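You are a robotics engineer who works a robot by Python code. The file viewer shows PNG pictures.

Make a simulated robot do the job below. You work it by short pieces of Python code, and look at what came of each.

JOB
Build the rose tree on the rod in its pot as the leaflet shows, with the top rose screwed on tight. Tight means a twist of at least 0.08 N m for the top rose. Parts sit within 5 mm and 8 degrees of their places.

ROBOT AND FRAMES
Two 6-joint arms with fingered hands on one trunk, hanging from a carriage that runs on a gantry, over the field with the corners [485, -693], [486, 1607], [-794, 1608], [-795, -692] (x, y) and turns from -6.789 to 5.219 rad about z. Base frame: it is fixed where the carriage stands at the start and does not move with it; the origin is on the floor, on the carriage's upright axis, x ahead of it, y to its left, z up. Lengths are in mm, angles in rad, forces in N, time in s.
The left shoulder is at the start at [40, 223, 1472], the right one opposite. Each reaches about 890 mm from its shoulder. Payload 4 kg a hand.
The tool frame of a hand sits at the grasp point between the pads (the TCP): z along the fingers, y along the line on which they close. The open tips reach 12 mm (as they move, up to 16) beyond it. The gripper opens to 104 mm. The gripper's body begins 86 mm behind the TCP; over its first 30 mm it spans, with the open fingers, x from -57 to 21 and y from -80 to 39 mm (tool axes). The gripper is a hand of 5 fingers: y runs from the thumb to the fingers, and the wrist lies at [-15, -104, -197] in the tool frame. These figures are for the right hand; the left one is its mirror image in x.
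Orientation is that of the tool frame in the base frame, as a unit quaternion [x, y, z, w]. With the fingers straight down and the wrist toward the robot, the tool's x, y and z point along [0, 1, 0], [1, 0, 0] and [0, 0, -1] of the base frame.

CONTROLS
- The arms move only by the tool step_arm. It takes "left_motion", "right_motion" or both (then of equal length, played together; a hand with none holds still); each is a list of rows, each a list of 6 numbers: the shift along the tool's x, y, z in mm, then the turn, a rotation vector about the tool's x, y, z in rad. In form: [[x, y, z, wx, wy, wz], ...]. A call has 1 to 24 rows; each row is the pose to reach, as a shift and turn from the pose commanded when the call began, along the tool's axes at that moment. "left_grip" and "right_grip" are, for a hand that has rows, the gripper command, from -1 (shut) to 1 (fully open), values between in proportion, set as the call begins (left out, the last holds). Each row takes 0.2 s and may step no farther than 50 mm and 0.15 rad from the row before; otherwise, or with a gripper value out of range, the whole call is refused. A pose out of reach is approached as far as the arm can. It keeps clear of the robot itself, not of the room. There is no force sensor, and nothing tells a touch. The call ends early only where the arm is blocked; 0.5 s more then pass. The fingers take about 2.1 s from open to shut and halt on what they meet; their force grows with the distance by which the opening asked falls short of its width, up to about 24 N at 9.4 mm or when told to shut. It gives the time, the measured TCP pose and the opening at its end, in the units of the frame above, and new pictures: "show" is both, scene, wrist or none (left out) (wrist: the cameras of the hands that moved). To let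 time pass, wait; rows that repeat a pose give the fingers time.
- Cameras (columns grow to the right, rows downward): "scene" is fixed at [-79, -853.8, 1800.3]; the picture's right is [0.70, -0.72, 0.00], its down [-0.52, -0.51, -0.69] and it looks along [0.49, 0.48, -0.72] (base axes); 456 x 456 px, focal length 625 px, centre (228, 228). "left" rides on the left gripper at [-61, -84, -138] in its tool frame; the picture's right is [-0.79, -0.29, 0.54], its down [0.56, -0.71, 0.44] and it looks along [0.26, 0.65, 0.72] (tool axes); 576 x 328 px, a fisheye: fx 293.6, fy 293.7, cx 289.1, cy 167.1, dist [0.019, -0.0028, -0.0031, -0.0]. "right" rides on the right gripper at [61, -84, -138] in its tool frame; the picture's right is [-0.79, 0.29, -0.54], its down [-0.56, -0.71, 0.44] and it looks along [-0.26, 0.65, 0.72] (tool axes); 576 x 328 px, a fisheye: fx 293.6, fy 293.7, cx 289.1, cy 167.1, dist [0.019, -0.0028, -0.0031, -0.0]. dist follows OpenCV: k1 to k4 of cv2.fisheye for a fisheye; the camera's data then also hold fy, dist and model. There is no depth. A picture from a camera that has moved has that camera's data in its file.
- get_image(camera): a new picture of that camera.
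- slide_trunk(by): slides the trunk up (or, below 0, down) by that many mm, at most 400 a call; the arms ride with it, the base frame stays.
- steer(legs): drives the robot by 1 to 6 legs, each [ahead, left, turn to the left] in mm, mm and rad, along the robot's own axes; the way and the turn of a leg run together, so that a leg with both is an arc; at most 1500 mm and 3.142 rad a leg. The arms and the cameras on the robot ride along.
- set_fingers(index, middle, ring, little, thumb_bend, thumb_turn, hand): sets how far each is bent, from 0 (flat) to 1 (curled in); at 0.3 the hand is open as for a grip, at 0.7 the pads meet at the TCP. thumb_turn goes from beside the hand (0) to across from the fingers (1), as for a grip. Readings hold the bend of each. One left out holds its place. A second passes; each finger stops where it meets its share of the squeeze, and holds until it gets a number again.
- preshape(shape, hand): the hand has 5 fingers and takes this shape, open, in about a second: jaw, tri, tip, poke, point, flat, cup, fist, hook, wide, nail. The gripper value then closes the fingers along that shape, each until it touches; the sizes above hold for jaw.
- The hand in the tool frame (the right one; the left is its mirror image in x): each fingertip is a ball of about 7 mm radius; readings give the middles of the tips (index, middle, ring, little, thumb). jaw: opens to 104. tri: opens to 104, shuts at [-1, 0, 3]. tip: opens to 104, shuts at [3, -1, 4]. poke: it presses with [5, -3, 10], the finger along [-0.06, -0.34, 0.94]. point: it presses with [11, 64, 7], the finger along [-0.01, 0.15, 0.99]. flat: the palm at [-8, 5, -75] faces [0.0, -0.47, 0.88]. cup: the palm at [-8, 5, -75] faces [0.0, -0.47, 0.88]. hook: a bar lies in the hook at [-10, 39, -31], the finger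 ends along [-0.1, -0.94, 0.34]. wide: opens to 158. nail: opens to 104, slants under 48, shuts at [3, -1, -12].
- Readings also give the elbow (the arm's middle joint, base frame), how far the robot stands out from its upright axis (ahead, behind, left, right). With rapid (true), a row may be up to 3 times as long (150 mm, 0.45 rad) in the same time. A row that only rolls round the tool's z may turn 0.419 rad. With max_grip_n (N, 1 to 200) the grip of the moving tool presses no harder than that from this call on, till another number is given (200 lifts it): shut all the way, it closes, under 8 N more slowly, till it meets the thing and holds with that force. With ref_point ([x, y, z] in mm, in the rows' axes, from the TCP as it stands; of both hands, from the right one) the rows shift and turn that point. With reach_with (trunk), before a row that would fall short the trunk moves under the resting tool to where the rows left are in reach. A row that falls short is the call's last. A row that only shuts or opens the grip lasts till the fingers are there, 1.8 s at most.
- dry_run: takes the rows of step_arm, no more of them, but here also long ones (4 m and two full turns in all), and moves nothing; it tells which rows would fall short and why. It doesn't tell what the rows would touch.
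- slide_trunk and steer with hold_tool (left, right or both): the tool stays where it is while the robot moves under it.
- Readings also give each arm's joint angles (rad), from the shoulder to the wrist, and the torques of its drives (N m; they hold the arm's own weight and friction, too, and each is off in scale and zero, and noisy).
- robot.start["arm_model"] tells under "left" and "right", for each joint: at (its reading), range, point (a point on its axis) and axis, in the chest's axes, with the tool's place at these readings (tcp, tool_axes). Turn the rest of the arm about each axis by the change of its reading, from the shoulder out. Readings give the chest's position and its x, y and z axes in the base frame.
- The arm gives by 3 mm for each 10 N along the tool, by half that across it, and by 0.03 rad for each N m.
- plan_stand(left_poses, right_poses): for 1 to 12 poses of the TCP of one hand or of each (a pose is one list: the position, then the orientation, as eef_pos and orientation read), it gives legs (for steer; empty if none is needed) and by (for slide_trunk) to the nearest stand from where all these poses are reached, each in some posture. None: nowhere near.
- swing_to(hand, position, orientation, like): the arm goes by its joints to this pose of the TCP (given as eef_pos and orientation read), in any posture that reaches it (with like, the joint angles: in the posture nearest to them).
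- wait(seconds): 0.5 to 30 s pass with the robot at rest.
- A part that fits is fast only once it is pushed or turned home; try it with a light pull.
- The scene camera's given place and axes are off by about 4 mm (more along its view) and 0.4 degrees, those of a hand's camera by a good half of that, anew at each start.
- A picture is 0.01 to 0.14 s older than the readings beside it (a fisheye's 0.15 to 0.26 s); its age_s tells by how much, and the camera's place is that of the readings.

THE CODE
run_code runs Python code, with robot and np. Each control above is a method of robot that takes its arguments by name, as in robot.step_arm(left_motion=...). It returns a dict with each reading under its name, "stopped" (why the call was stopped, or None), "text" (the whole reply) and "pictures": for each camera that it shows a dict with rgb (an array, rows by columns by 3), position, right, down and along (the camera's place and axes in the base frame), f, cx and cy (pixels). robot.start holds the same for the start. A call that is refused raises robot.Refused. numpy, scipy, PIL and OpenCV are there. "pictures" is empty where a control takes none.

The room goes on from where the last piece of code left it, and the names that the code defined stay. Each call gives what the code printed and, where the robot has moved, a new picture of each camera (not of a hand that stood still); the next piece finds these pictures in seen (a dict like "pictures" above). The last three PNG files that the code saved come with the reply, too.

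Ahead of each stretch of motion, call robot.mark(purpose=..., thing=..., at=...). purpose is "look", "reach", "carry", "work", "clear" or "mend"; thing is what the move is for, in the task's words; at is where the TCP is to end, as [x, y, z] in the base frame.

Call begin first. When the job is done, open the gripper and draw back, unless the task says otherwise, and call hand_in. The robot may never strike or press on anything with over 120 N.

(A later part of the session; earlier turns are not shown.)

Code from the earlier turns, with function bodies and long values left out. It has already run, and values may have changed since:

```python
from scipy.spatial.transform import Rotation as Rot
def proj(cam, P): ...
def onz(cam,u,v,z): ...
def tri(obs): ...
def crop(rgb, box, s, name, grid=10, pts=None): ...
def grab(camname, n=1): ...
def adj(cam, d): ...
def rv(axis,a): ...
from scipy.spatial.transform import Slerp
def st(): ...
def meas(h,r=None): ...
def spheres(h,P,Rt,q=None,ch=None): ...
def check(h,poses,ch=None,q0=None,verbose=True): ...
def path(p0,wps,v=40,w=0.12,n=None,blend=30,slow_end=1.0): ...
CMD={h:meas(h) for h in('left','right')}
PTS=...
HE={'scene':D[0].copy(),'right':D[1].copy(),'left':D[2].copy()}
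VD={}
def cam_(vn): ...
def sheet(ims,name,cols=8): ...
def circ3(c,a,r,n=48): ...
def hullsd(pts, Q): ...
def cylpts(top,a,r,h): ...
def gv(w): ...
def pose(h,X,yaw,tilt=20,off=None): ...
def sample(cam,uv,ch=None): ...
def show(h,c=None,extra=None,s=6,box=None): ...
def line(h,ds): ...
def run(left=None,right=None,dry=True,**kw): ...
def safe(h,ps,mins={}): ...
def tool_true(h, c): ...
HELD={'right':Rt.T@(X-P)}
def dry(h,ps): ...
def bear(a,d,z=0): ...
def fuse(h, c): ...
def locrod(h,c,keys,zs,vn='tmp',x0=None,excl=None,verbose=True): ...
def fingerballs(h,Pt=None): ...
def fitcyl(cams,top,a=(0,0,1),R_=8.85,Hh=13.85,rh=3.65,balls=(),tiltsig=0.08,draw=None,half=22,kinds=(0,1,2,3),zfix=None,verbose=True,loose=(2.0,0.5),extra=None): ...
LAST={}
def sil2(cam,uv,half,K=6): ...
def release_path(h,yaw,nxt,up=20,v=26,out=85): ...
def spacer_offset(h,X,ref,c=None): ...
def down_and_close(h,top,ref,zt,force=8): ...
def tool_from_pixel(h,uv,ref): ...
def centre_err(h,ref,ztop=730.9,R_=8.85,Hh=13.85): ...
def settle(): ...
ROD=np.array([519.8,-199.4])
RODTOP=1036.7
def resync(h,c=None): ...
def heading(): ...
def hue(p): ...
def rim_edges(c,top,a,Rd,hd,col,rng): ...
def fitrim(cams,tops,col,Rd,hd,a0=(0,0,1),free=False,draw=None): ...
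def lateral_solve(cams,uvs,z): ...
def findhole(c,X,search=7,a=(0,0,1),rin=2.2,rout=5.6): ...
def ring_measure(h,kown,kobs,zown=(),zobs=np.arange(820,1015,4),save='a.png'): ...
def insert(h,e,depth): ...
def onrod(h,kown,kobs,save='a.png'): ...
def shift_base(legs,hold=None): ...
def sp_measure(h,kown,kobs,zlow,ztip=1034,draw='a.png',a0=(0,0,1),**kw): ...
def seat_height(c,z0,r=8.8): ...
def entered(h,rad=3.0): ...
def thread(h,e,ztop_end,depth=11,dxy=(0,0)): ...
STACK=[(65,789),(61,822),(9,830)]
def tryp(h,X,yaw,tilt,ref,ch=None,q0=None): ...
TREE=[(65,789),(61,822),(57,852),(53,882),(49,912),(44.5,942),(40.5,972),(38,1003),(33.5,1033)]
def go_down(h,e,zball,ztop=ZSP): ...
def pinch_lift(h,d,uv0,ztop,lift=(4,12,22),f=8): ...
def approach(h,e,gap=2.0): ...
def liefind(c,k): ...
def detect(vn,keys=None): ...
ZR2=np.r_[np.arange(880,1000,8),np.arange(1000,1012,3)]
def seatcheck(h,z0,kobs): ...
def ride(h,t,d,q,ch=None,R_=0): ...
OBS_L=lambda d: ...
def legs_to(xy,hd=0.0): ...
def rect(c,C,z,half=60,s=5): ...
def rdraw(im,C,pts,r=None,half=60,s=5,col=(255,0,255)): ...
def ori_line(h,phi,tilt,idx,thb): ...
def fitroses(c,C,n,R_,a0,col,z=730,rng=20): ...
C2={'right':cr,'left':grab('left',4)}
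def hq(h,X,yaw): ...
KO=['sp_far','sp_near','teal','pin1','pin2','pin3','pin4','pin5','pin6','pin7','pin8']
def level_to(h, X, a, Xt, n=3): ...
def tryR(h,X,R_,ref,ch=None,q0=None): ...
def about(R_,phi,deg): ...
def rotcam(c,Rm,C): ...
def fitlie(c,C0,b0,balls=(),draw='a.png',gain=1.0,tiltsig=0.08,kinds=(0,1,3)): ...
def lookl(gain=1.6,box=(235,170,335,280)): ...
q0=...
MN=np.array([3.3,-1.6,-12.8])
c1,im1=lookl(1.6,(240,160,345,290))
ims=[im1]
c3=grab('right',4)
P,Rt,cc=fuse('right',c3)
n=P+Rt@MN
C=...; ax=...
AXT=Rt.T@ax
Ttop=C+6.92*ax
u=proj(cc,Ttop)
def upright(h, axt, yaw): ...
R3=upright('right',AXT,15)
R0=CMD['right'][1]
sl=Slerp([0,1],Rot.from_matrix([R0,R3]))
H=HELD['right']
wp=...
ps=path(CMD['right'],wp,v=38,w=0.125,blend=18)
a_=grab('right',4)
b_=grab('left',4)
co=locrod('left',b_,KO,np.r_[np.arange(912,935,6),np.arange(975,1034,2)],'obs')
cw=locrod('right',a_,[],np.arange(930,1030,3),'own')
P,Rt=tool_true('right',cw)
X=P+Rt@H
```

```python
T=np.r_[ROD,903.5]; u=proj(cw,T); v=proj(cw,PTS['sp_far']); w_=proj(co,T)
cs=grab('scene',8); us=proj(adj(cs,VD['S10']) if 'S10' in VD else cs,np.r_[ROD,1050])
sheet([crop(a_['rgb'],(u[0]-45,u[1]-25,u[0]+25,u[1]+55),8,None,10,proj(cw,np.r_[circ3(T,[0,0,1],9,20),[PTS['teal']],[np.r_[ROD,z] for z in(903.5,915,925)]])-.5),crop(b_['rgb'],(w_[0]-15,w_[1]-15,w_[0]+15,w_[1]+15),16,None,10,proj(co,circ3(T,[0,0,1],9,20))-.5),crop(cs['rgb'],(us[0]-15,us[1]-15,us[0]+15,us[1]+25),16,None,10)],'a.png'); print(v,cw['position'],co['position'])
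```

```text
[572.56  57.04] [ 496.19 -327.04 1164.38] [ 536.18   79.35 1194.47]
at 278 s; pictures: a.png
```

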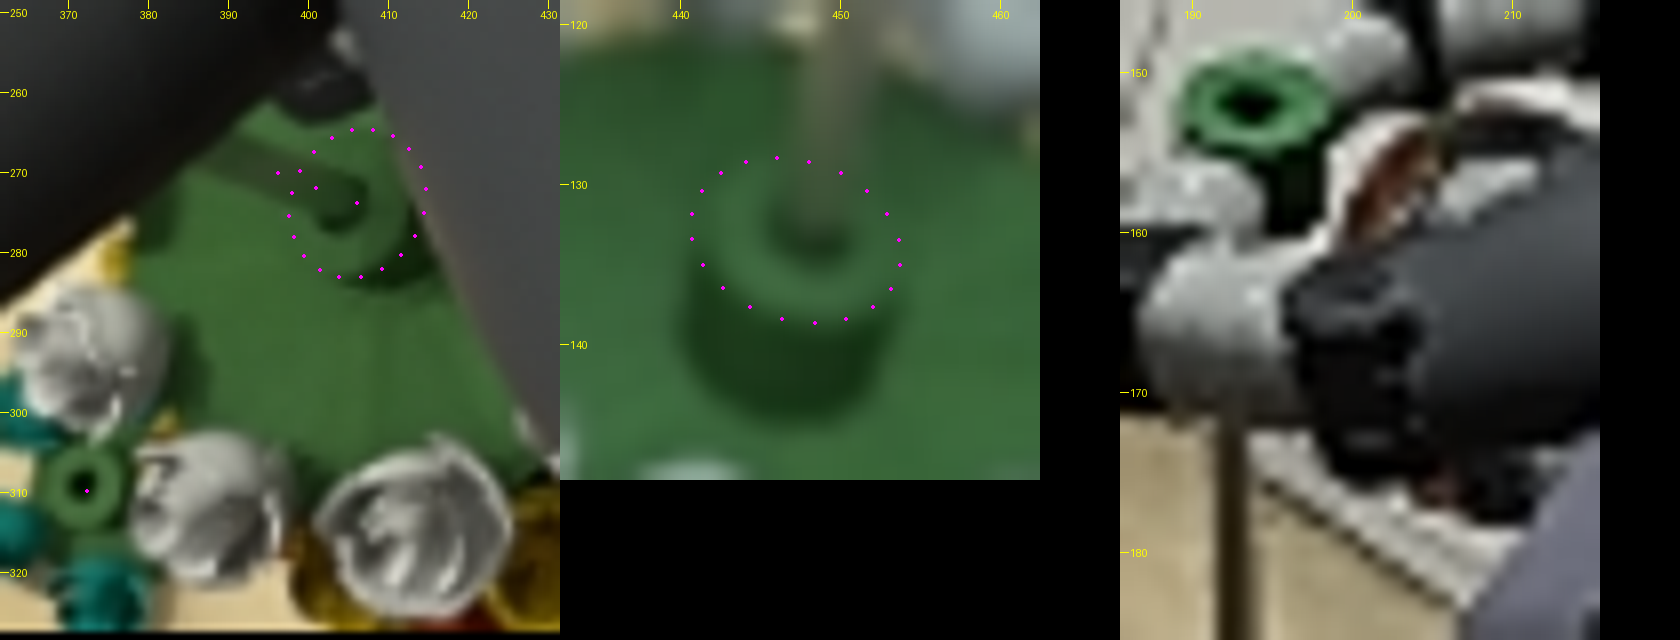

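```python
_detect2=detect
def detect(vn,keys=None):
    d=_detect2(vn,[k for k in keys if k!='hub']) if any(k!='hub' for k in keys) else {}
    if 'hub' in keys:
        c=cam_(vn); T=PTS['hub']; p0=proj(c,T); v=c['position'][:2]-ROD; ph=np.arctan2(v[1],v[0]); t=ph+np.linspace(-1.9,1.9,21); dirs=np.c_[np.cos(t),np.sin(t),0*t]
        o=np.arange(-3.5,3.51,0.1); G=np.stack(np.meshgrid(o,o),-1).reshape(-1,1,2); sc=0
        for r0,r1,w,sel in((4.4,2.9,1,slice(None)),(8.2,9.8,1,slice(4,17))):
            sc=sc+w*np.clip(sample(c,G+proj(c,T+r0*dirs[sel]))[...,1]-sample(c,G+proj(c,T+r1*dirs[sel]))[...,1],0,25).sum(1)
        d['hub']=p0+G[sc.argmax(),0]
    return d
PTS['hub']=np.r_[ROD,903.5]
cw=locrod('right',a_,['hub','teal'],np.arange(912,934,3),'own'); print(detect('own',['hub','teal']))
co=locrod('left',b_,KO+['hub'],np.r_[np.arange(912,935,6),np.arange(975,1034,2)],'obs')
def sp_measure2(h,kown,kobs,zown,zobs,draw='a.png',**kw):
    o='left' if h=='right' else 'right'
    a_,b_=grab(h,4),grab(o,4)
    cw=locrod(h,a_,kown,zown,'own'); co=locrod(o,b_,kobs,zobs,'obs',verbose=False)
    P,Rt=tool_true(h,cw); X=P+Rt@HELD[h]
    u1=findhole(cw,X); u2=findhole(co,X); X0,res=tri([(cw,*u1),(co,*u2)]); print('start',X0-np.r_[ROD,RODTOP],res)
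    top,a=fitcyl([cw,co],X0,balls=fingerballs(h,(P,Rt)),draw=draw,**kw)
    bot=top-14*a-np.r_[ROD,RODTOP]; tp=top-np.r_[ROD,RODTOP]; print('bottom',bot,'top',tp); LAST.update(cw=cw,co=co,top=top,a=a)
    return np.r_[0.7*bot[:2]+0.3*tp[:2],bot[2]]
ZO3=np.r_[np.arange(912,935,6),np.arange(975,1034,2)]
e=sp_measure2('right',['hub','teal'],KO+['hub'],np.arange(912,934,3),ZO3,tiltsig=0.15,loose=(1.0,0.5)); print(e)
```

```text
loc right [ 1.43 -0.39 -0.41 -0.46  0.38 -0.05] {'teal': 0.47, 'hub': 0.65} rod [(912, -0.1), (915, -0.0), (918, -0.1), (921, 0.0), (924, 0.0), (927, 0.1), (930, 0.1), (933, 0.0)] 8
{'teal': array([372.36, 309.56]), 'hub': array([404.68, 274.1 ])}
loc left [-0.61  0.63  0.45 -0.52  1.02  2.15] {'sp_far': 0.5, 'sp_near': 0.02, 'teal': 0.35, 'pin1': 0.12, 'pin2': 0.06, 'pin3': 0.36, 'pin4': 0.68, 'pin5': 0.17, 'pin6': 0.49, 'pin7': 0.45, 'pin8': 0.45, 'hub': 0.62} rod [(918, 0.2), (1019, 0.2)] 2
loc right [ 1.42 -0.4  -0.41 -0.46  0.38 -0.06] {'teal': 0.47, 'hub': 0.63} rod [(912, -0.1), (915, -0.1), (918, -0.1), (921, 0.0), (924, 0.0), (927, 0.1), (930, 0.0), (933, 0.1)] 8
start [ 2.14 -3.77 33.23] [array([ 0. , -0.1]), array([0.1, 0. ])]
cyl top [ 522.07 -202.03 1070.39] tilt deg [ 1.32 -0.76] nuis [-0.65 -0.63  0.2   0.16] n [67, 60] med 0.15
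bottom [ 1.95 -2.45 19.69] top [ 2.27 -2.63 33.69]
[ 2.04 -2.5  19.69]
at 278 s; pictures: a.png
```

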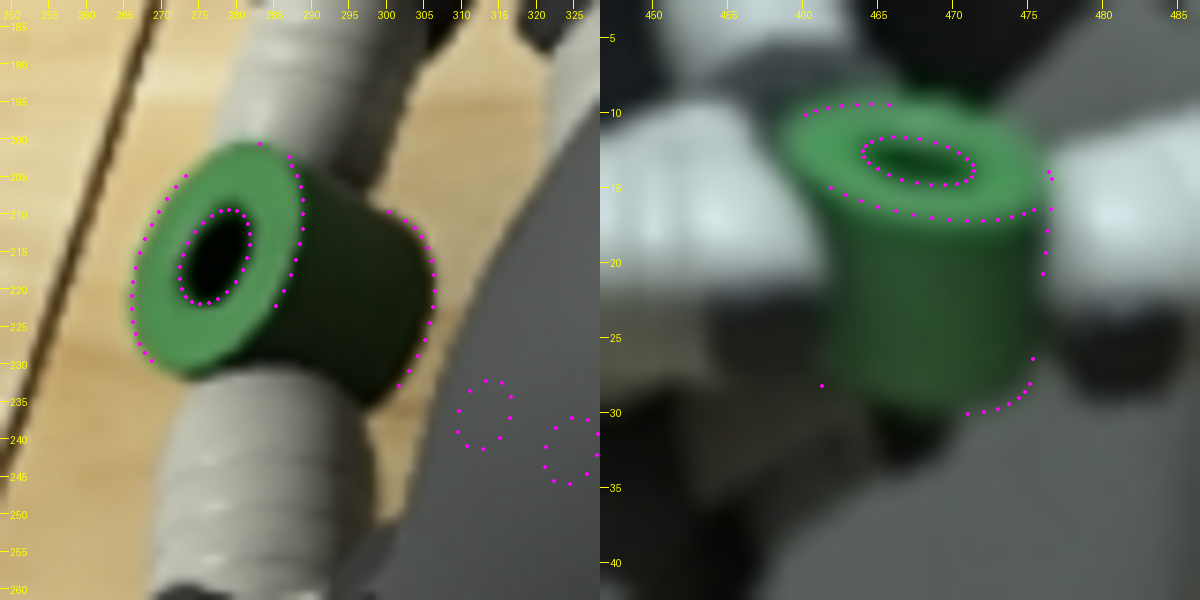

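```python
P,Rt=tool_true('right',LAST['cw']); HELD['right']=Rt.T@(np.r_[ROD+[2.15,-3.4],RODTOP+33.4]-P)
approach('right',np.array([2.0,-3.35,19.4]),2.5)
e=sp_measure2('right',['hub','teal'],KO+['hub'],np.arange(912,934,3),ZO3[ZO3<1031],tiltsig=0.15,loose=(1.0,0.5)); print(e)
cw=LAST['cw']; u=proj(cw,np.r_[ROD,RODTOP]); cs=grab('scene',8); us=proj(cs,np.r_[ROD,RODTOP])
sheet([crop(np.clip(cw['rgb']*1.5,0,255).astype('u1'),(u[0]-20,u[1]-20,u[0]+20,u[1]+20),15,None,5),crop(cs['rgb'],(us[0]-15,us[1]-20,us[0]+15,us[1]+20),15,None,10)],'b.png')
```

```text
right pos [ 517.  -189.8 1041.2] meas-cmd [ 1.79 -1.49  0.23] rot mrad [ 6.24 -1.85  6.18] w 10.6 tips [7.2, 10.4, -12.2] [1.0, -16.2, -13.2]
t 279.1 stopped None chest [119.8, -71.8, 1422.4]
loc right [ 3.06  0.19 -0.63 -1.51  0.18  0.39] {'teal': 0.48, 'hub': 0.79} rod [(912, -0.1), (915, 0.1), (918, 0.1), (921, 0.0), (924, 0.6)] 5
start [ 1.09 -1.04 16.1 ] [array([-0.1,  0.2]), array([-0.1, -0. ])]
cyl top [ 521.03 -200.12 1053.14] tilt deg [ 1.69 -0.58] nuis [ 0.29 -0.6  -0.1   0.15] n [68, 63] med 0.17
bottom [ 0.81 -0.58  2.45] top [ 1.23 -0.72 16.44]
[ 0.94 -0.62  2.45]
at 280 s; pictures: scene, right, a.png, b.png
```

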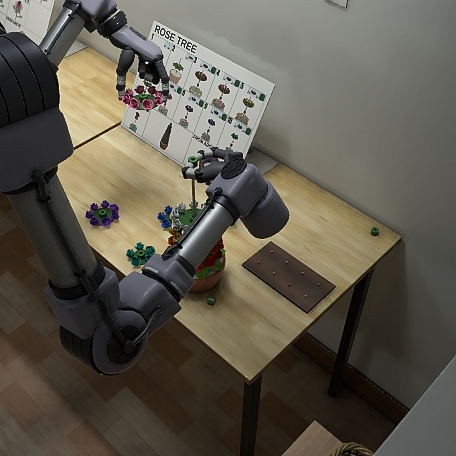

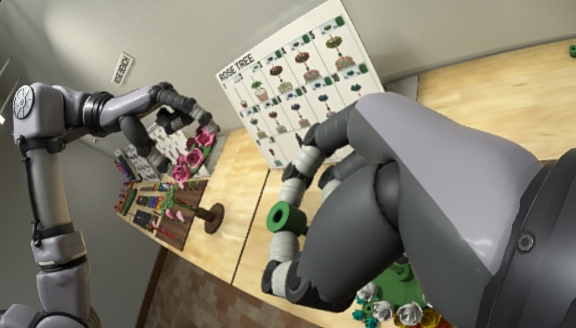

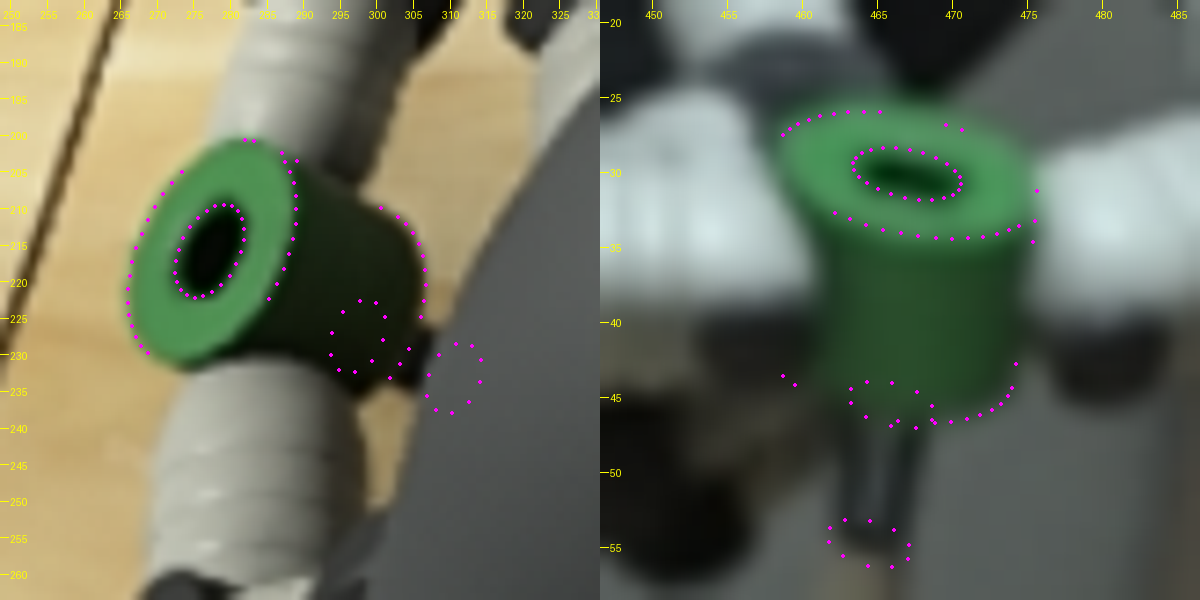

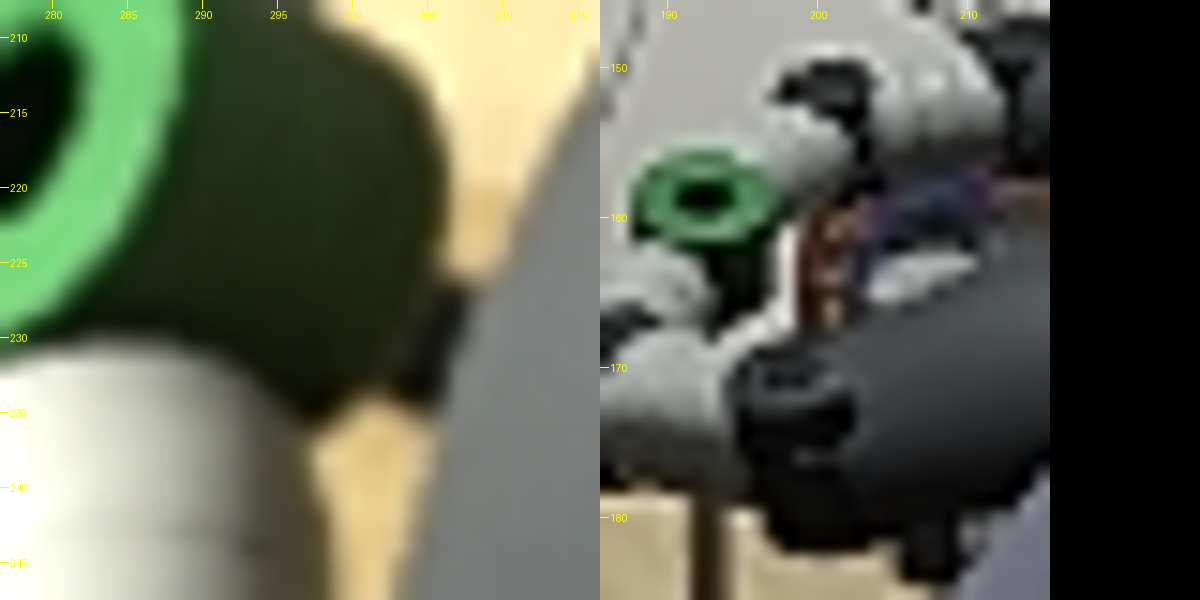

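```python
insert('right',np.array([0.9,-0.55,0]),7)
e2=sp_measure2('right',['hub','teal'],KO+['hub'],np.arange(912,934,3),ZO3[ZO3<1026],tiltsig=0.15,loose=(1.0,0.5)); print(e2,st()['right_joint torques'])
```

```text
right pos [ 514.7 -188.8 1034.2] meas-cmd [ 0.39 -1.04  0.23] rot mrad [ 6.24 -1.85  6.18] w 10.7 tips [7.2, 10.4, -12.2] [1.0, -16.2, -13.2]
t 280.4 stopped None chest [119.7, -71.7, 1422.4]
loc right [ 2.24 -0.13 -0.45 -0.7   0.25  0.21] {'teal': 0.36, 'hub': 1.06} rod [(912, 0.2), (915, 0.2)] 2
start [-0.66 -0.14  9.32] [array([-0.1,  0.3]), array([-0.2, -0.1])]
cyl top [ 519.06 -200.59 1045.94] tilt deg [ 1.88 -0.56] nuis [ 0.71  0.54 -0.22 -0.14] n [66, 60] med 0.17
bottom [-1.2  -1.05 -4.75] top [-0.74 -1.19  9.24]
[-1.06 -1.09 -4.75] [7.36, 5.11, 0.04, 7.37, 0.51, 0.44, -0.1]
at 281 s; pictures: scene, right, a.png
```

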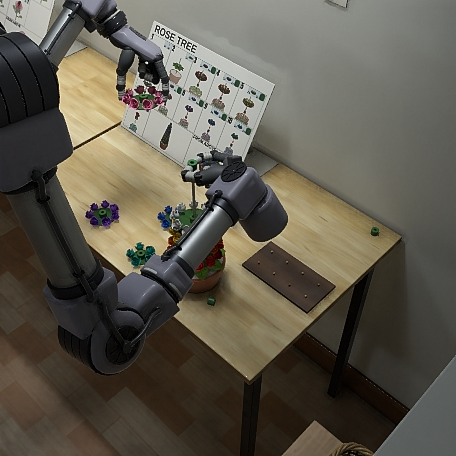

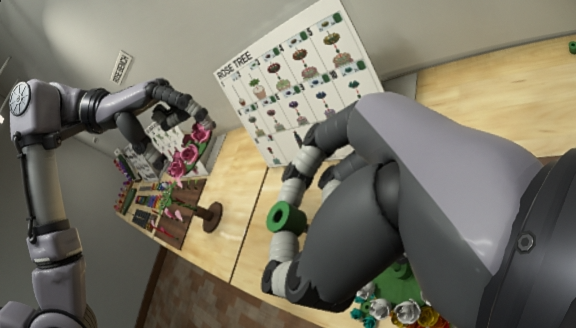

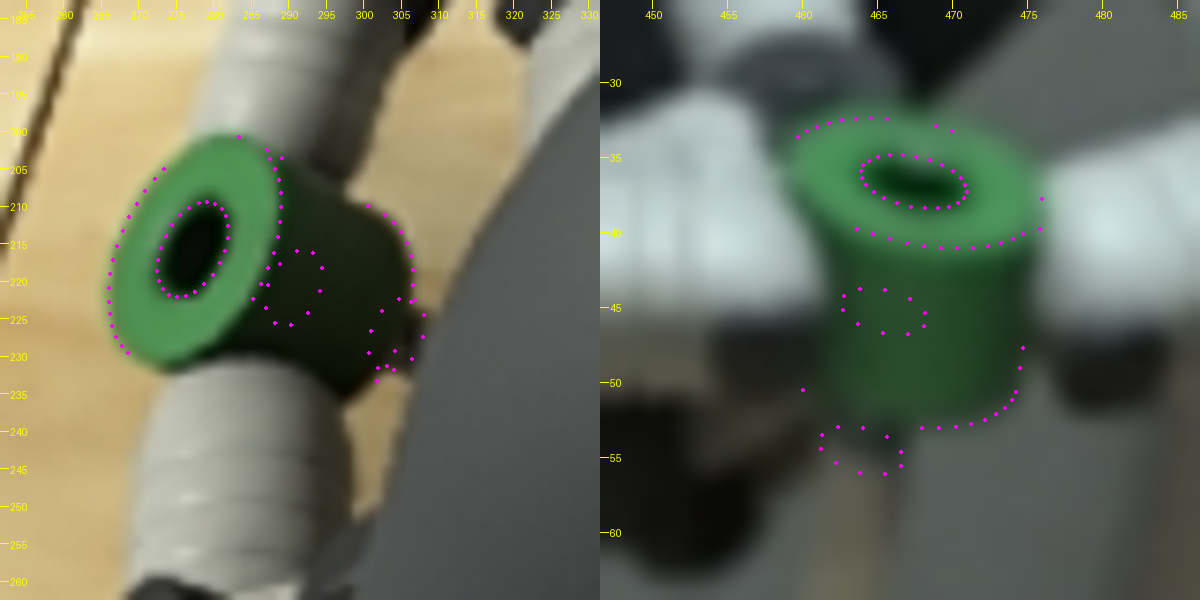

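```python
P0,R0=CMD['right']; cen=HELD['right']-6.9*AXT; Xc=P0+R0@cen; ln=R0@np.array([6.5,26.4,0.5]); ln[2]=0; ln/=np.linalg.norm(ln); print(ln,cen)
def slide_pivot(P0,R0,cen,ln,dz,deg,dxy=(0,0),z1=22):
    Xc=P0+R0@cen; out=[]
    for s_,z in((0,-z1),(1,dz+12),(1,dz)):
        R_=Rot.from_rotvec(-ln*np.radians(deg)*s_).as_matrix()@R0; out.append((Xc+np.r_[dxy,z]-R_@cen,R_))
    # dense way so that the centre stays on the rod
    ps=[]; zs=np.r_[-8,np.linspace(-z1,dz+10,6),dz+3,dz]
    for z in zs:
        s_=np.clip((-z1-z)/(-z1-(dz+10)),0,1); R_=Rot.from_rotvec(-ln*np.radians(deg)*s_).as_matrix()@R0; ps.append((Xc+np.r_[dxy,z]-R_@cen,R_))
    return ps
ps=slide_pivot(P0,R0,cen,ln,928-1045.9,36,(0.5,0.2)); print(ps[-1][1][2]); safe('right',ps,dict(rod=8)); print(dry('right',ps))
```

```text
[0.95 0.33 0.  ] [  2.94  -1.55 -10.36]
[ 0.65 -0.17 -0.74]
right n 9 ikerr 0.0 margin 0.39 dq 0.17 {'rod': 10, 'stack': -4, 'table': 186, 'leaflet': 290, 'wall': 366} q [-0.15 -0.01  1.9   0.64 -1.27  0.15]
Traceback (most recent call last):
  File "code167", line 11, in <module>
    ps=slide_pivot(P0,R0,cen,ln,928-1045.9,36,(0.5,0.2)); print(ps[-1][1][2]); safe('right',ps,dict(rod=8)); print(dry('right',ps))
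                                                                               ~~~~^^^^^^^^^^^^^^^^^^^^^^^^
  File "code31", line 13, in safe
    assert e<1 and all(w[k]>=lim[k] for k in lim),w
           ^^^^^^^^^^^^^^^^^^^^^^^^^^^^^^^^^^^^^^
AssertionError: {'rod': np.float64(10.165561063863528), 'stack': np.float64(-3.5146132417494886), 'table': np.float64(186.1569889041275), 'leaflet': np.float64(289.7468515860281), 'wall': np.float64(366.036654737081)}
at 281 s; pictures: none, as the robot has not moved
```

```python
for dz_,deg in((928,36),(933,36),(936,36),(930,42),(933,42)):
    ps=slide_pivot(P0,R0,cen,ln,dz_-1045.9,deg,(0.5,0.2)); sp=spheres('right',*ps[-1]); rr=np.linalg.norm(sp[:,:2]-ROD,axis=1); dd=np.hypot(np.maximum(rr-49,0),np.maximum(sp[:,2]-910.5,0))-sp[:,3]
    print(dz_,deg,{k:round(v) for k,v in check('right',ps,verbose=False)[2].items()},np.argsort(dd)[:3],np.sort(dd)[:3])
print(st()['right_fingertips'])
```

```text
928 36 {'rod': 10, 'stack': -4, 'table': 186, 'leaflet': 290, 'wall': 366} [6 5 4] [-2.89 -0.74  5.28]
933 36 {'rod': 10, 'stack': -1, 'table': 191, 'leaflet': 292, 'wall': 366} [6 5 4] [ 0.69  4.26 10.28]
936 36 {'rod': 10, 'stack': 2, 'table': 194, 'leaflet': 293, 'wall': 366} [6 5 4] [ 3.32  7.26 13.28]
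930 42 {'rod': 10, 'stack': 2, 'table': 194, 'leaflet': 291, 'wall': 366} [6 5 4] [3.57 5.6  9.96]
933 42 {'rod': 10, 'stack': 5, 'table': 197, 'leaflet': 292, 'wall': 366} [6 5 4] [ 6.3   8.6  12.96]
[[7.2, 10.4, -12.2], [-10.5, -1.4, -57.0], [-27.4, -5.0, -64.2], [-43.2, -7.2, -69.3], [1.0, -16.2, -13.2]]
at 281 s; pictures: none, as the robot has not moved
```

```python
ps=slide_pivot(P0,R0,cen,ln,934-1045.9,42,(0.5,0.2)); safe('right',ps,dict(rod=8)); r=run(right=ps); settle()
c1=grab('right',3); im1=show('right',c1,None,s=4)
robot.mark(purpose='clear',thing='spacer 5',at=[545,-280,950])
r=run(right=line('right',[[0,0,0]]),right_grip=gv(31)); settle()
b_=grab('left',4); co=locrod('left',b_,KO,np.arange(960,1030,5),'obs',verbose=False); print('obs',seat_height(co,917.5),st()['right_gripper_width'])
u=proj(co,np.r_[ROD,917.5]); sheet([im1,show('right',None,None,s=4),crop(b_['rgb'],(u[0]-45,u[1]-45,u[0]+45,u[1]+45),6,None,10,proj(co,circ3(np.r_[ROD,917.5],[0,0,1],9,24))-.5)],'a.png')
```

```text
right n 9 ikerr 0.0 margin 0.32 dq 0.20 {'rod': 10, 'stack': 6, 'table': 198, 'leaflet': 293, 'wall': 366} q [-0.16 -0.08  1.95  0.49 -1.3   0.11]
right pos [ 516.9 -194.   916.4] meas-cmd [ 0.14 -0.77 -0.71] rot mrad [ 3.91 -1.71  3.71] w 10.6 tips [7.2, 10.4, -12.2] [0.0, -14.6, -12.6]
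t 283.1 stopped None chest [119.8, -71.8, 1422.4]
right pos [ 517.1 -193.5  916.6] meas-cmd [ 0.34 -0.27 -0.51] rot mrad [ 3.91 -1.71  3.71] w 31.1 tips [8.0, 22.3, -12.4] [0.2, -23.2, -12.8]
t 285.3 stopped None chest [119.8, -71.7, 1422.4]
obs (np.float32(37.03795), np.float64(918.25)) 31.4
at 286 s; pictures: scene, right, a.png
```

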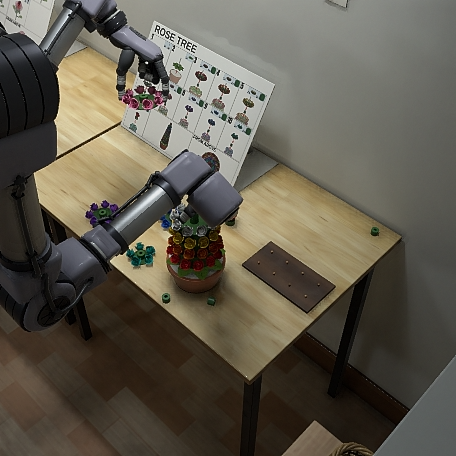

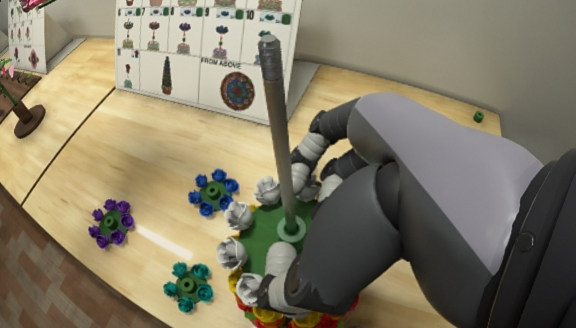

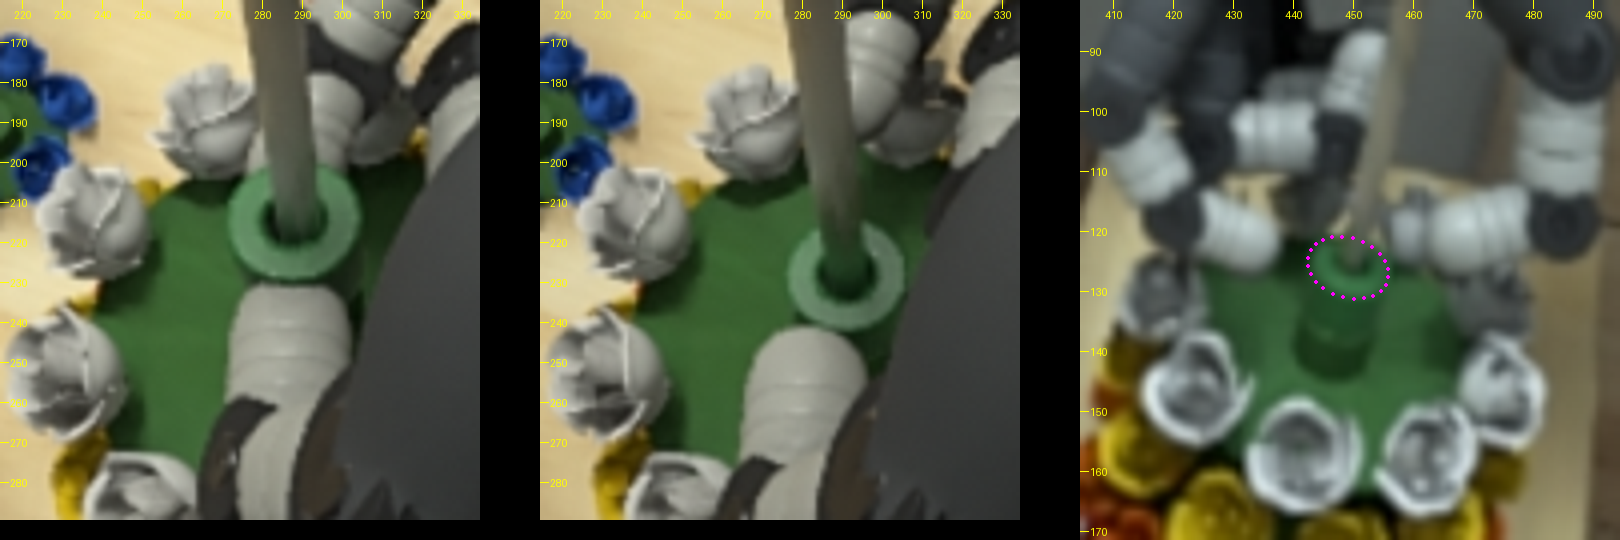

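```python
STACK[:]=TREE[:5]+[(9,919)]
P,Rt=CMD['right']; OBS_R=pose('right',[588,-430,1050],45)
pR=path(CMD['right'],[(P+bear(-70,8,10),Rt),(P+bear(-70,40,24),Rt),(P+bear(-70,85,40),Rt),OBS_R],v=36,blend=10); n=len(pR)
d,lg=legs_to([119,-331])
pL=path(CMD['left'],[hq('left',np.r_[ROD-d,1074],-30)],n=n)
safe('right',pR,dict(rod=8)); safe('left',pL)
r=run(left=pL,right=pR)
robot.mark(purpose='carry',thing='pink rose ring',at=[519.8,-199.4,936])
assert (meas('left')[0]+meas('left')[1]@HELD['left'])[2]>1069
shift_base(lg,hold='right')
KR=['sp_near','blue','purple','pin1','pin2','pin5','pin6','pin8']; ZR=np.r_[np.arange(930,1000,8),np.arange(1000,1024,2)]
PTS['hub']=np.r_[ROD,917.7]
e=ring_measure('left',['lie2'],KR,zobs=ZR); print(e)
```

```text
right n 11 ikerr 0.0 margin 0.37 dq 0.13 {'rod': 20, 'stack': 20, 'table': 210, 'leaflet': 300, 'wall': 276} q [ 0.27  0.72  1.69  1.38 -1.57 -0.46]
left n 11 ikerr 0.0 margin 0.11 dq 0.05 {'rod': 219, 'stack': 232, 'table': 316, 'leaflet': 258, 'wall': 273} q [ 0.08 -0.12  2.28  0.47 -1.9  -0.16]
left pos [ 522.6   64.4 1074.7] meas-cmd [-0.59  0.25  1.24] rot mrad [ 1.72 14.71  0.83] w 75.6 tips [-9.4, 39.8, 4.5] [0.2, -44.6, 4.3]
right pos [ 594.3 -432.3 1051.4] meas-cmd [ 3.07 -0.19 -0.79] rot mrad [7.15 2.46 3.04] w 31.4 tips [8.0, 22.3, -12.4] [0.2, -23.2, -12.8]
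t 288.5 stopped None chest [119.8, -71.7, 1422.4]
steer None [118.9, -329.9, 1421.9] 0.0044 []
left pos [ 522.3 -193.  1073.4] meas-cmd [ 0.17 -0.04 -1.  ] rot mrad [ 0.73 16.41  0.67] w 74.7 tips [-9.4, 39.8, 4.5] [0.2, -45.1, 2.6]
right pos [ 594.2 -430.3 1052.8] meas-cmd [ 0.06 -0.42  0.13] rot mrad [6.97 2.91 0.47] w 31.4 tips [8.0, 22.3, -12.4] [0.2, -23.2, -12.8]
t 294.8 stopped None chest [118.9, -329.9, 1421.9]
VD [-0.61 -0.06  0.21  0.31 -1.52  0.42] [ 1.41  0.39 -0.57 -1.06  0.42 -1.15] u [300.9  221.89] [114.29  21.28]
tri [ 1.17  3.37 39.24] [array([-0.5, -0.3]), array([-0.3,  0.2])] lateral [1.51 2.96]
[ 1.43  3.06 39.24]
at 295 s; pictures: scene, right, left, a.png
```

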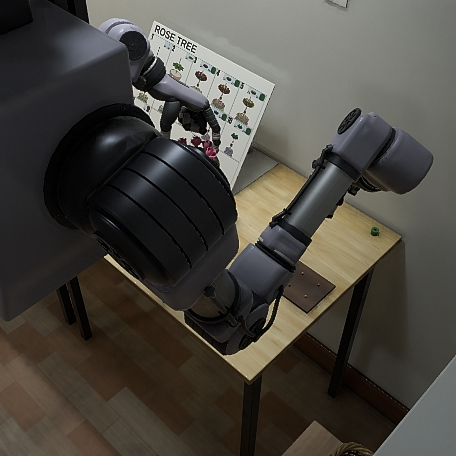

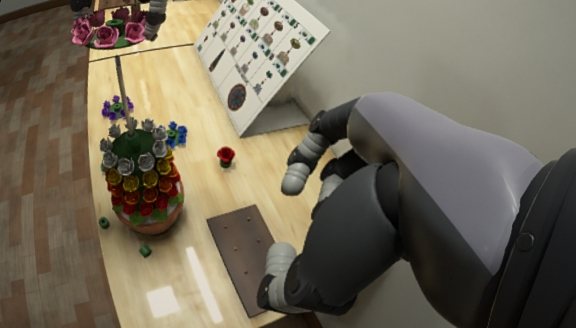

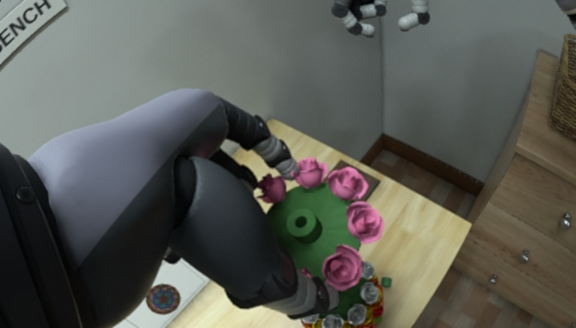

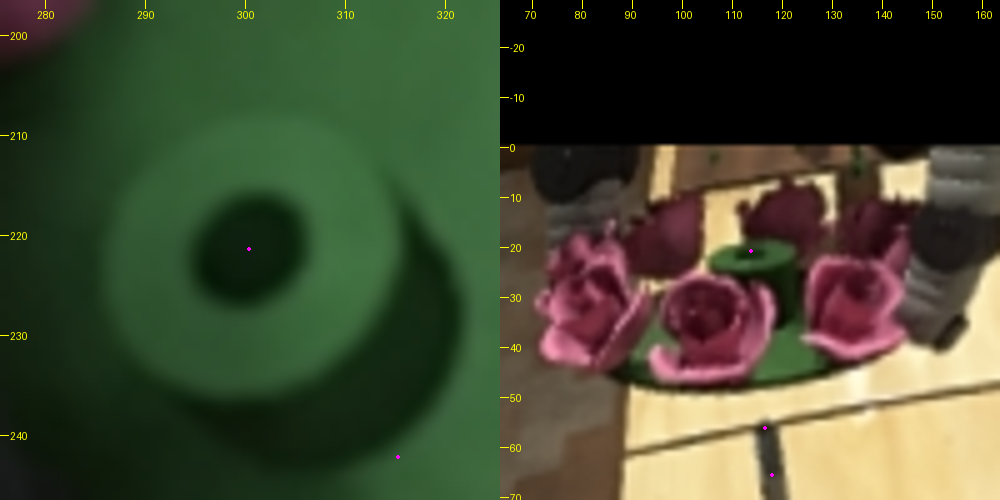

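```python
ct=adj(C2['left'],HE['left']); top0=onz(ct,302.19,221.49,733.5)
_,Rd,hd=fitrim([ct],[top0],'pink',34,14.8,free=True)
X=LAST['X']; a,_,_=fitrim([LAST['cw'],LAST['co']],[X,X],'pink',34.3,14.8,draw='a.png')
a1,_,_=fitrim([LAST['cw']],[X],'pink',34.3,14.8); a2,_,_=fitrim([LAST['co']],[X],'pink',34.3,14.8)
```

```text
pink tilt deg [0. 0.] Rd 34.22 hd 14.75 n [12] med 1.71
pink tilt deg [3.55 0.63] Rd 34.37 hd 13.60 n [10, 22] med 1.40
pink tilt deg [6.08 7.27] Rd 34.23 hd 14.82 n [19] med 0.46
pink tilt deg [3.52 0.23] Rd 34.15 hd 13.63 n [23] med 1.53
at 295 s; pictures: a.png
```

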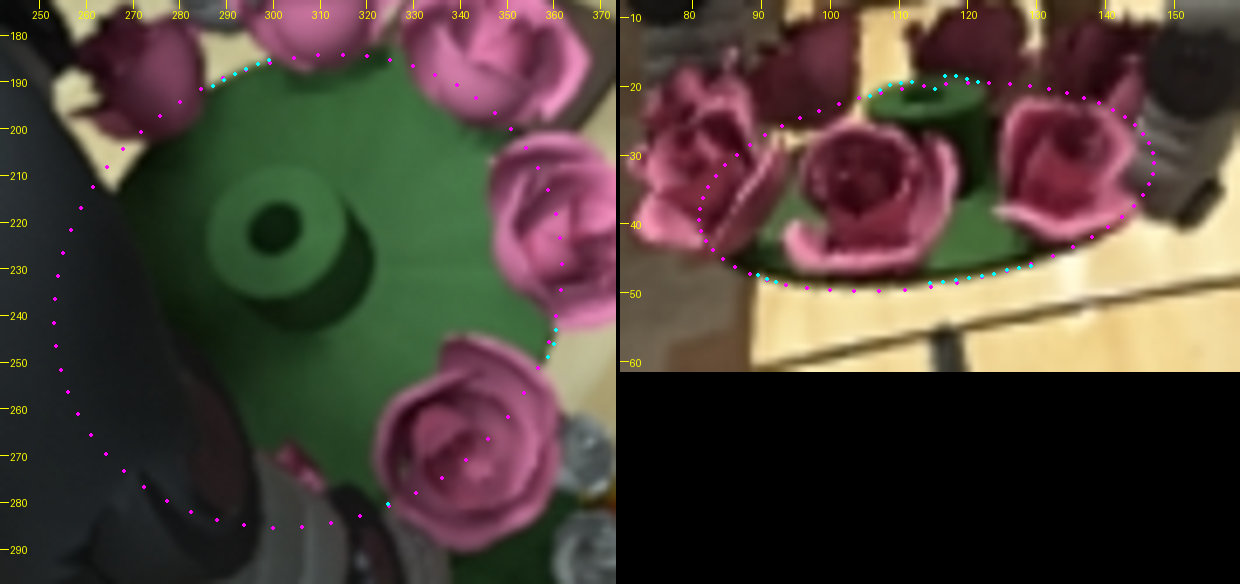

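```python
_rim0=rim_edges
def rim_edges(c,top,a,Rd,hd,col,rng):
    e=_rim0(c,top,a,Rd,hd,col,rng)
    if len(e)==0: return e
    hub=proj(c,cylpts(top,a,9,11)); return e[hullsd(hub,e)>1.5]
a,_,_=fitrim([LAST['cw'],LAST['co']],[X,X],'pink',34.25,14.8,a0=a1,draw='a.png')
```

```text
pink tilt deg [5.34 5.93] Rd 34.45 hd 15.49 n [17, 12] med 1.09
at 295 s; pictures: a.png
```

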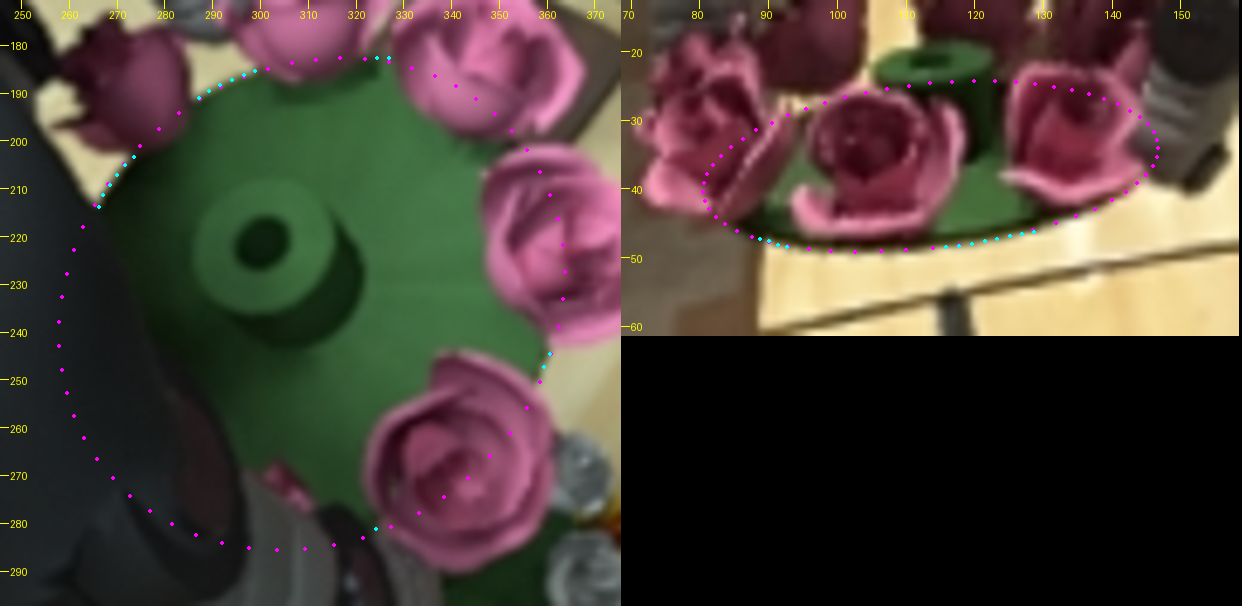

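```python
a=np.array([np.tan(np.radians(5.5)),np.tan(np.radians(6.3)),1]); a/=np.linalg.norm(a)
X=np.r_[ROD+e[:2],RODTOP+e[2]]
for fr in(1,0.8,0.6):
    aa=np.r_[a[:2]*fr,0]; aa[2]=np.sqrt(1-aa@aa); ps=level_to('left',X,aa,np.r_[ROD,RODTOP+19]); P1,R1=ps[-1]
    print(fr,R1[2],[round(check('left',[(P1+[0,0,dz],R1)],verbose=False)[2]['rod'],1) for dz in(-80,-100,-110,-119)],HELD['left'])
```

```text
1 [-0.2   0.01 -0.98] [np.float64(9.2), np.float64(3.5), np.float64(2.7), np.float64(1.8)] [-4.14  0.51  0.67]
0.8 [-0.23  0.   -0.97] [np.float64(10.4), np.float64(5.4), np.float64(4.7), np.float64(4.0)] [-4.14  0.51  0.67]
0.6 [-0.26 -0.   -0.97] [np.float64(11.6), np.float64(7.4), np.float64(6.8), np.float64(6.4)] [-4.14  0.51  0.67]
at 295 s; pictures: none, as the robot has not moved
```

```python
aa=np.r_[a[:2]*0.85,0]; aa[2]=np.sqrt(1-aa@aa); ps=level_to('left',X,aa,np.r_[ROD,RODTOP+19]); r=run(left=ps); settle()
ZR2=np.r_[np.arange(930,1000,8),np.arange(1000,1012,3)]
e=ring_measure('left',['lie2'],KR,zobs=ZR2); print(e)
X=LAST['X']; a,_,_=fitrim([LAST['cw'],LAST['co']],[X,X],'pink',34.25,14.8,a0=(0.02,0.02,1),draw='b.png'); a1,_,_=fitrim([LAST['cw']],[X],'pink',34.3,14.8)
```

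```text
Traceback (most recent call last):
  File "code174", line 1, in <module>
    aa=np.r_[a[:2]*0.85,0]; aa[2]=np.sqrt(1-aa@aa); ps=level_to('left',X,aa,np.r_[ROD,RODTOP+19]); r=run(left=ps); settle()
                                                                                                     ~~~^^^^^^^^^
  File "code31", line 7, in run
    if 'every row is in reach' not in d['text']: raise RuntimeError('dry run: '+d['text'])
                                                 ^^^^^^^^^^^^^^^^^^^^^^^^^^^^^^^^^^^^^^^^^
RuntimeError: dry run: left hand would fall short: row 2, 3 (row 2: the arm would meet the robot's body; short by 11.0 mm and 0.07 rad; another posture of the arm reaches the last pose; with reach_with the robot looks for a place from which the rows are in reach)
left fingertips at the last pose, as now bent (base frame): [[552.0, -226.0, 1052.0], [530.0, -176.0, 1108.0], [539.0, -160.0, 1112.0], [544.0, -144.0, 1113.0], [482.0, -175.0, 1052.0]]
at 295 s; pictures: scene
```

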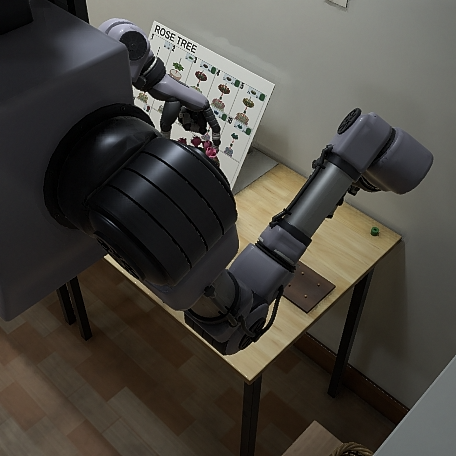

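```python
def level_to(h,X,a,Xt,dyaw=0):
    Pt,Rt=tool_true(h,LAST['cw']); HELD[h]=Rt.T@(X-Pt)
    ax=np.cross(a,[0,0,1.]); Rc=rv([0,0,1],np.radians(dyaw))@Rot.from_rotvec(ax/max(np.linalg.norm(ax),1e-9)*np.arccos(min(1,a[2]))).as_matrix()
    P0,R0=CMD[h]; X0=P0+R0@HELD[h]; d=Xt-X; out=[]
    for s_,sz in (((.7,.4),(1,.85),(1,1)) if not dyaw else ((.35,.1),(.8,.45),(1,.85),(1,1))):
        R_=Rot.from_rotvec(Rot.from_matrix(Rc).as_rotvec()*s_).as_matrix()@R0; out.append((X0+d*[s_,s_,sz]-R_@HELD[h],R_))
    return out
for dyw in(-10,-15,-20):
    ps=level_to('left',X,aa,np.r_[ROD,RODTOP+20],dyw); ps2=ps+[(ps[-1][0]+[0,0,z],ps[-1][1]) for z in(-40,-80,-120)]; t=dry('left',ps2); print(dyw,t,check('left',ps,verbose=False)[3])
    if 'every' in t: break
r=run(left=ps); settle()
ZR2=np.r_[np.arange(930,1000,8),np.arange(1000,1012,3)]
e=ring_measure('left',['lie2'],KR,zobs=ZR2); print(e)
X=LAST['X']; a,_,_=fitrim([LAST['cw'],LAST['co']],[X,X],'pink',34.25,14.8,a0=(0.02,0.02,1),draw='b.png'); a1,_,_=fitrim([LAST['cw']],[X],'pink',34.3,14.8)
```

```text
-10 every row is in reach [ 0.08 -0.18  2.24  0.41 -1.9  -0.43]
left pos [ 521.  -196.8 1055.5] meas-cmd [-0.39 -0.49 -0.16] rot mrad [ 2.23 14.16  0.73] w 73.7 tips [-9.4, 39.8, 4.5] [0.2, -44.7, 3.2]
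t 296.1 stopped None chest [118.9, -329.9, 1421.9]
VD [ 0.09  0.19 -0.11 -0.46  0.26  0.1 ] [ 1.34  0.33 -0.35 -1.01  0.48 -0.97] u [301.06 221.77] [114.28  39.59]
tri [-0.91  0.8  19.92] [array([-0.8, -0.2]), array([-0.4,  0.3])] lateral [-0.49  0.3 ]
[-0.59  0.42 19.92]
pink tilt deg [1.81 1.46] Rd 34.38 hd 15.47 n [13, 13] med 0.75
pink tilt deg [2.66 1.64] Rd 34.33 hd 14.85 n [12] med 0.35
at 297 s; pictures: scene, left, a.png, b.png
```

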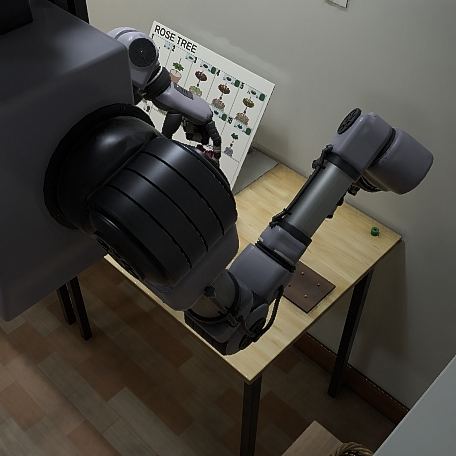

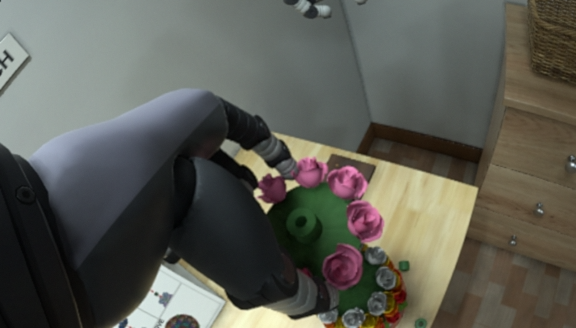

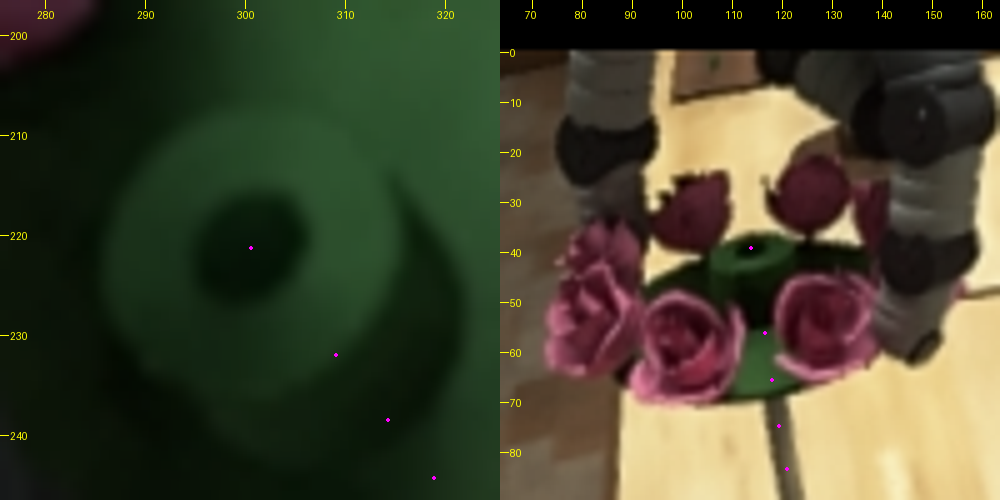

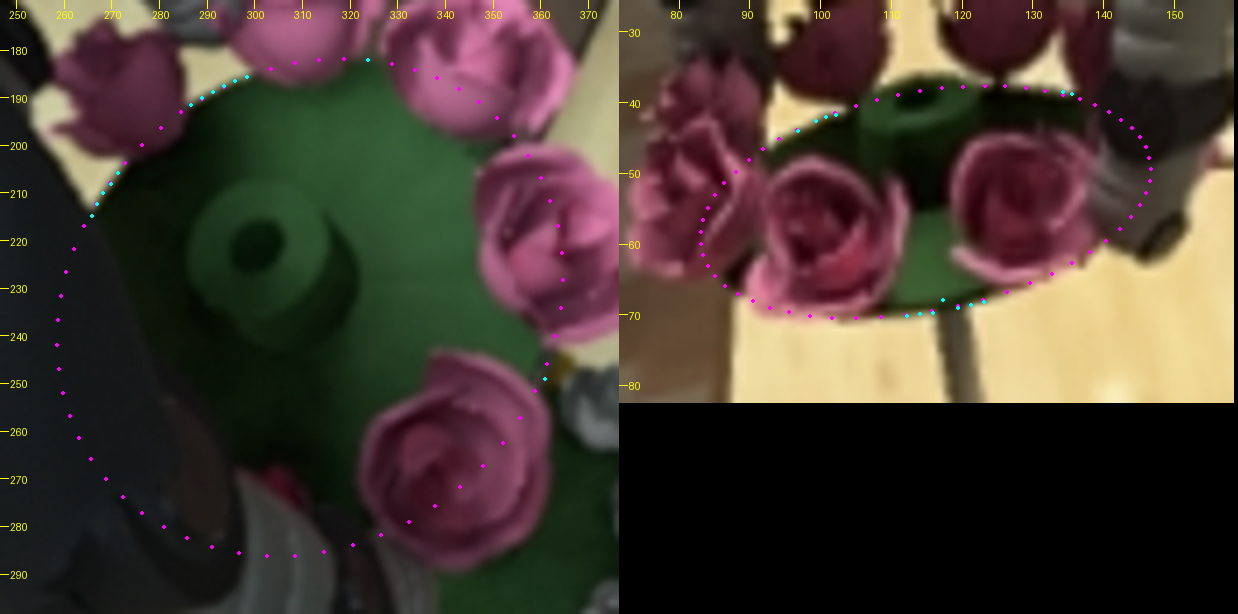

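```python
insert('left',np.array([-0.95,0.2,0]),9)
e=ring_measure('left',['lie2'],KR,zobs=ZR2[ZR2<1003]); print(e, st()['left_joint torques'])
X=LAST['X']; a,_,_=fitrim([LAST['cw'],LAST['co']],[X,X],'pink',34.25,14.8,a0=(0.02,0.02,1))
```

```text
left pos [ 521.9 -196.5 1047.5] meas-cmd [-0.44  0.01  0.84] rot mrad [ 2.23 14.16  0.73] w 73.7 tips [-9.4, 39.8, 4.5] [0.2, -44.7, 3.2]
t 297.6 stopped None chest [118.8, -329.8, 1421.9]
VD [ 0.12  0.67 -0.26 -1.57  0.45  0.38] [ 1.31  0.36 -0.6  -0.93  0.56 -1.31] u [301.04 221.8 ] [116.49  46.82]
tri [ 0.35  0.41 11.34] [array([-0.8, -0.2]), array([-0.4,  0.3])] lateral [ 0.8  -0.12]
[ 0.68  0.01 11.34] [10.42, -4.08, 0.99, 5.3, 0.15, 0.62, 0.26]
pink tilt deg [1.34 1.42] Rd 34.39 hd 15.58 n [12, 13] med 0.71
at 298 s; pictures: scene, left, a.png
```

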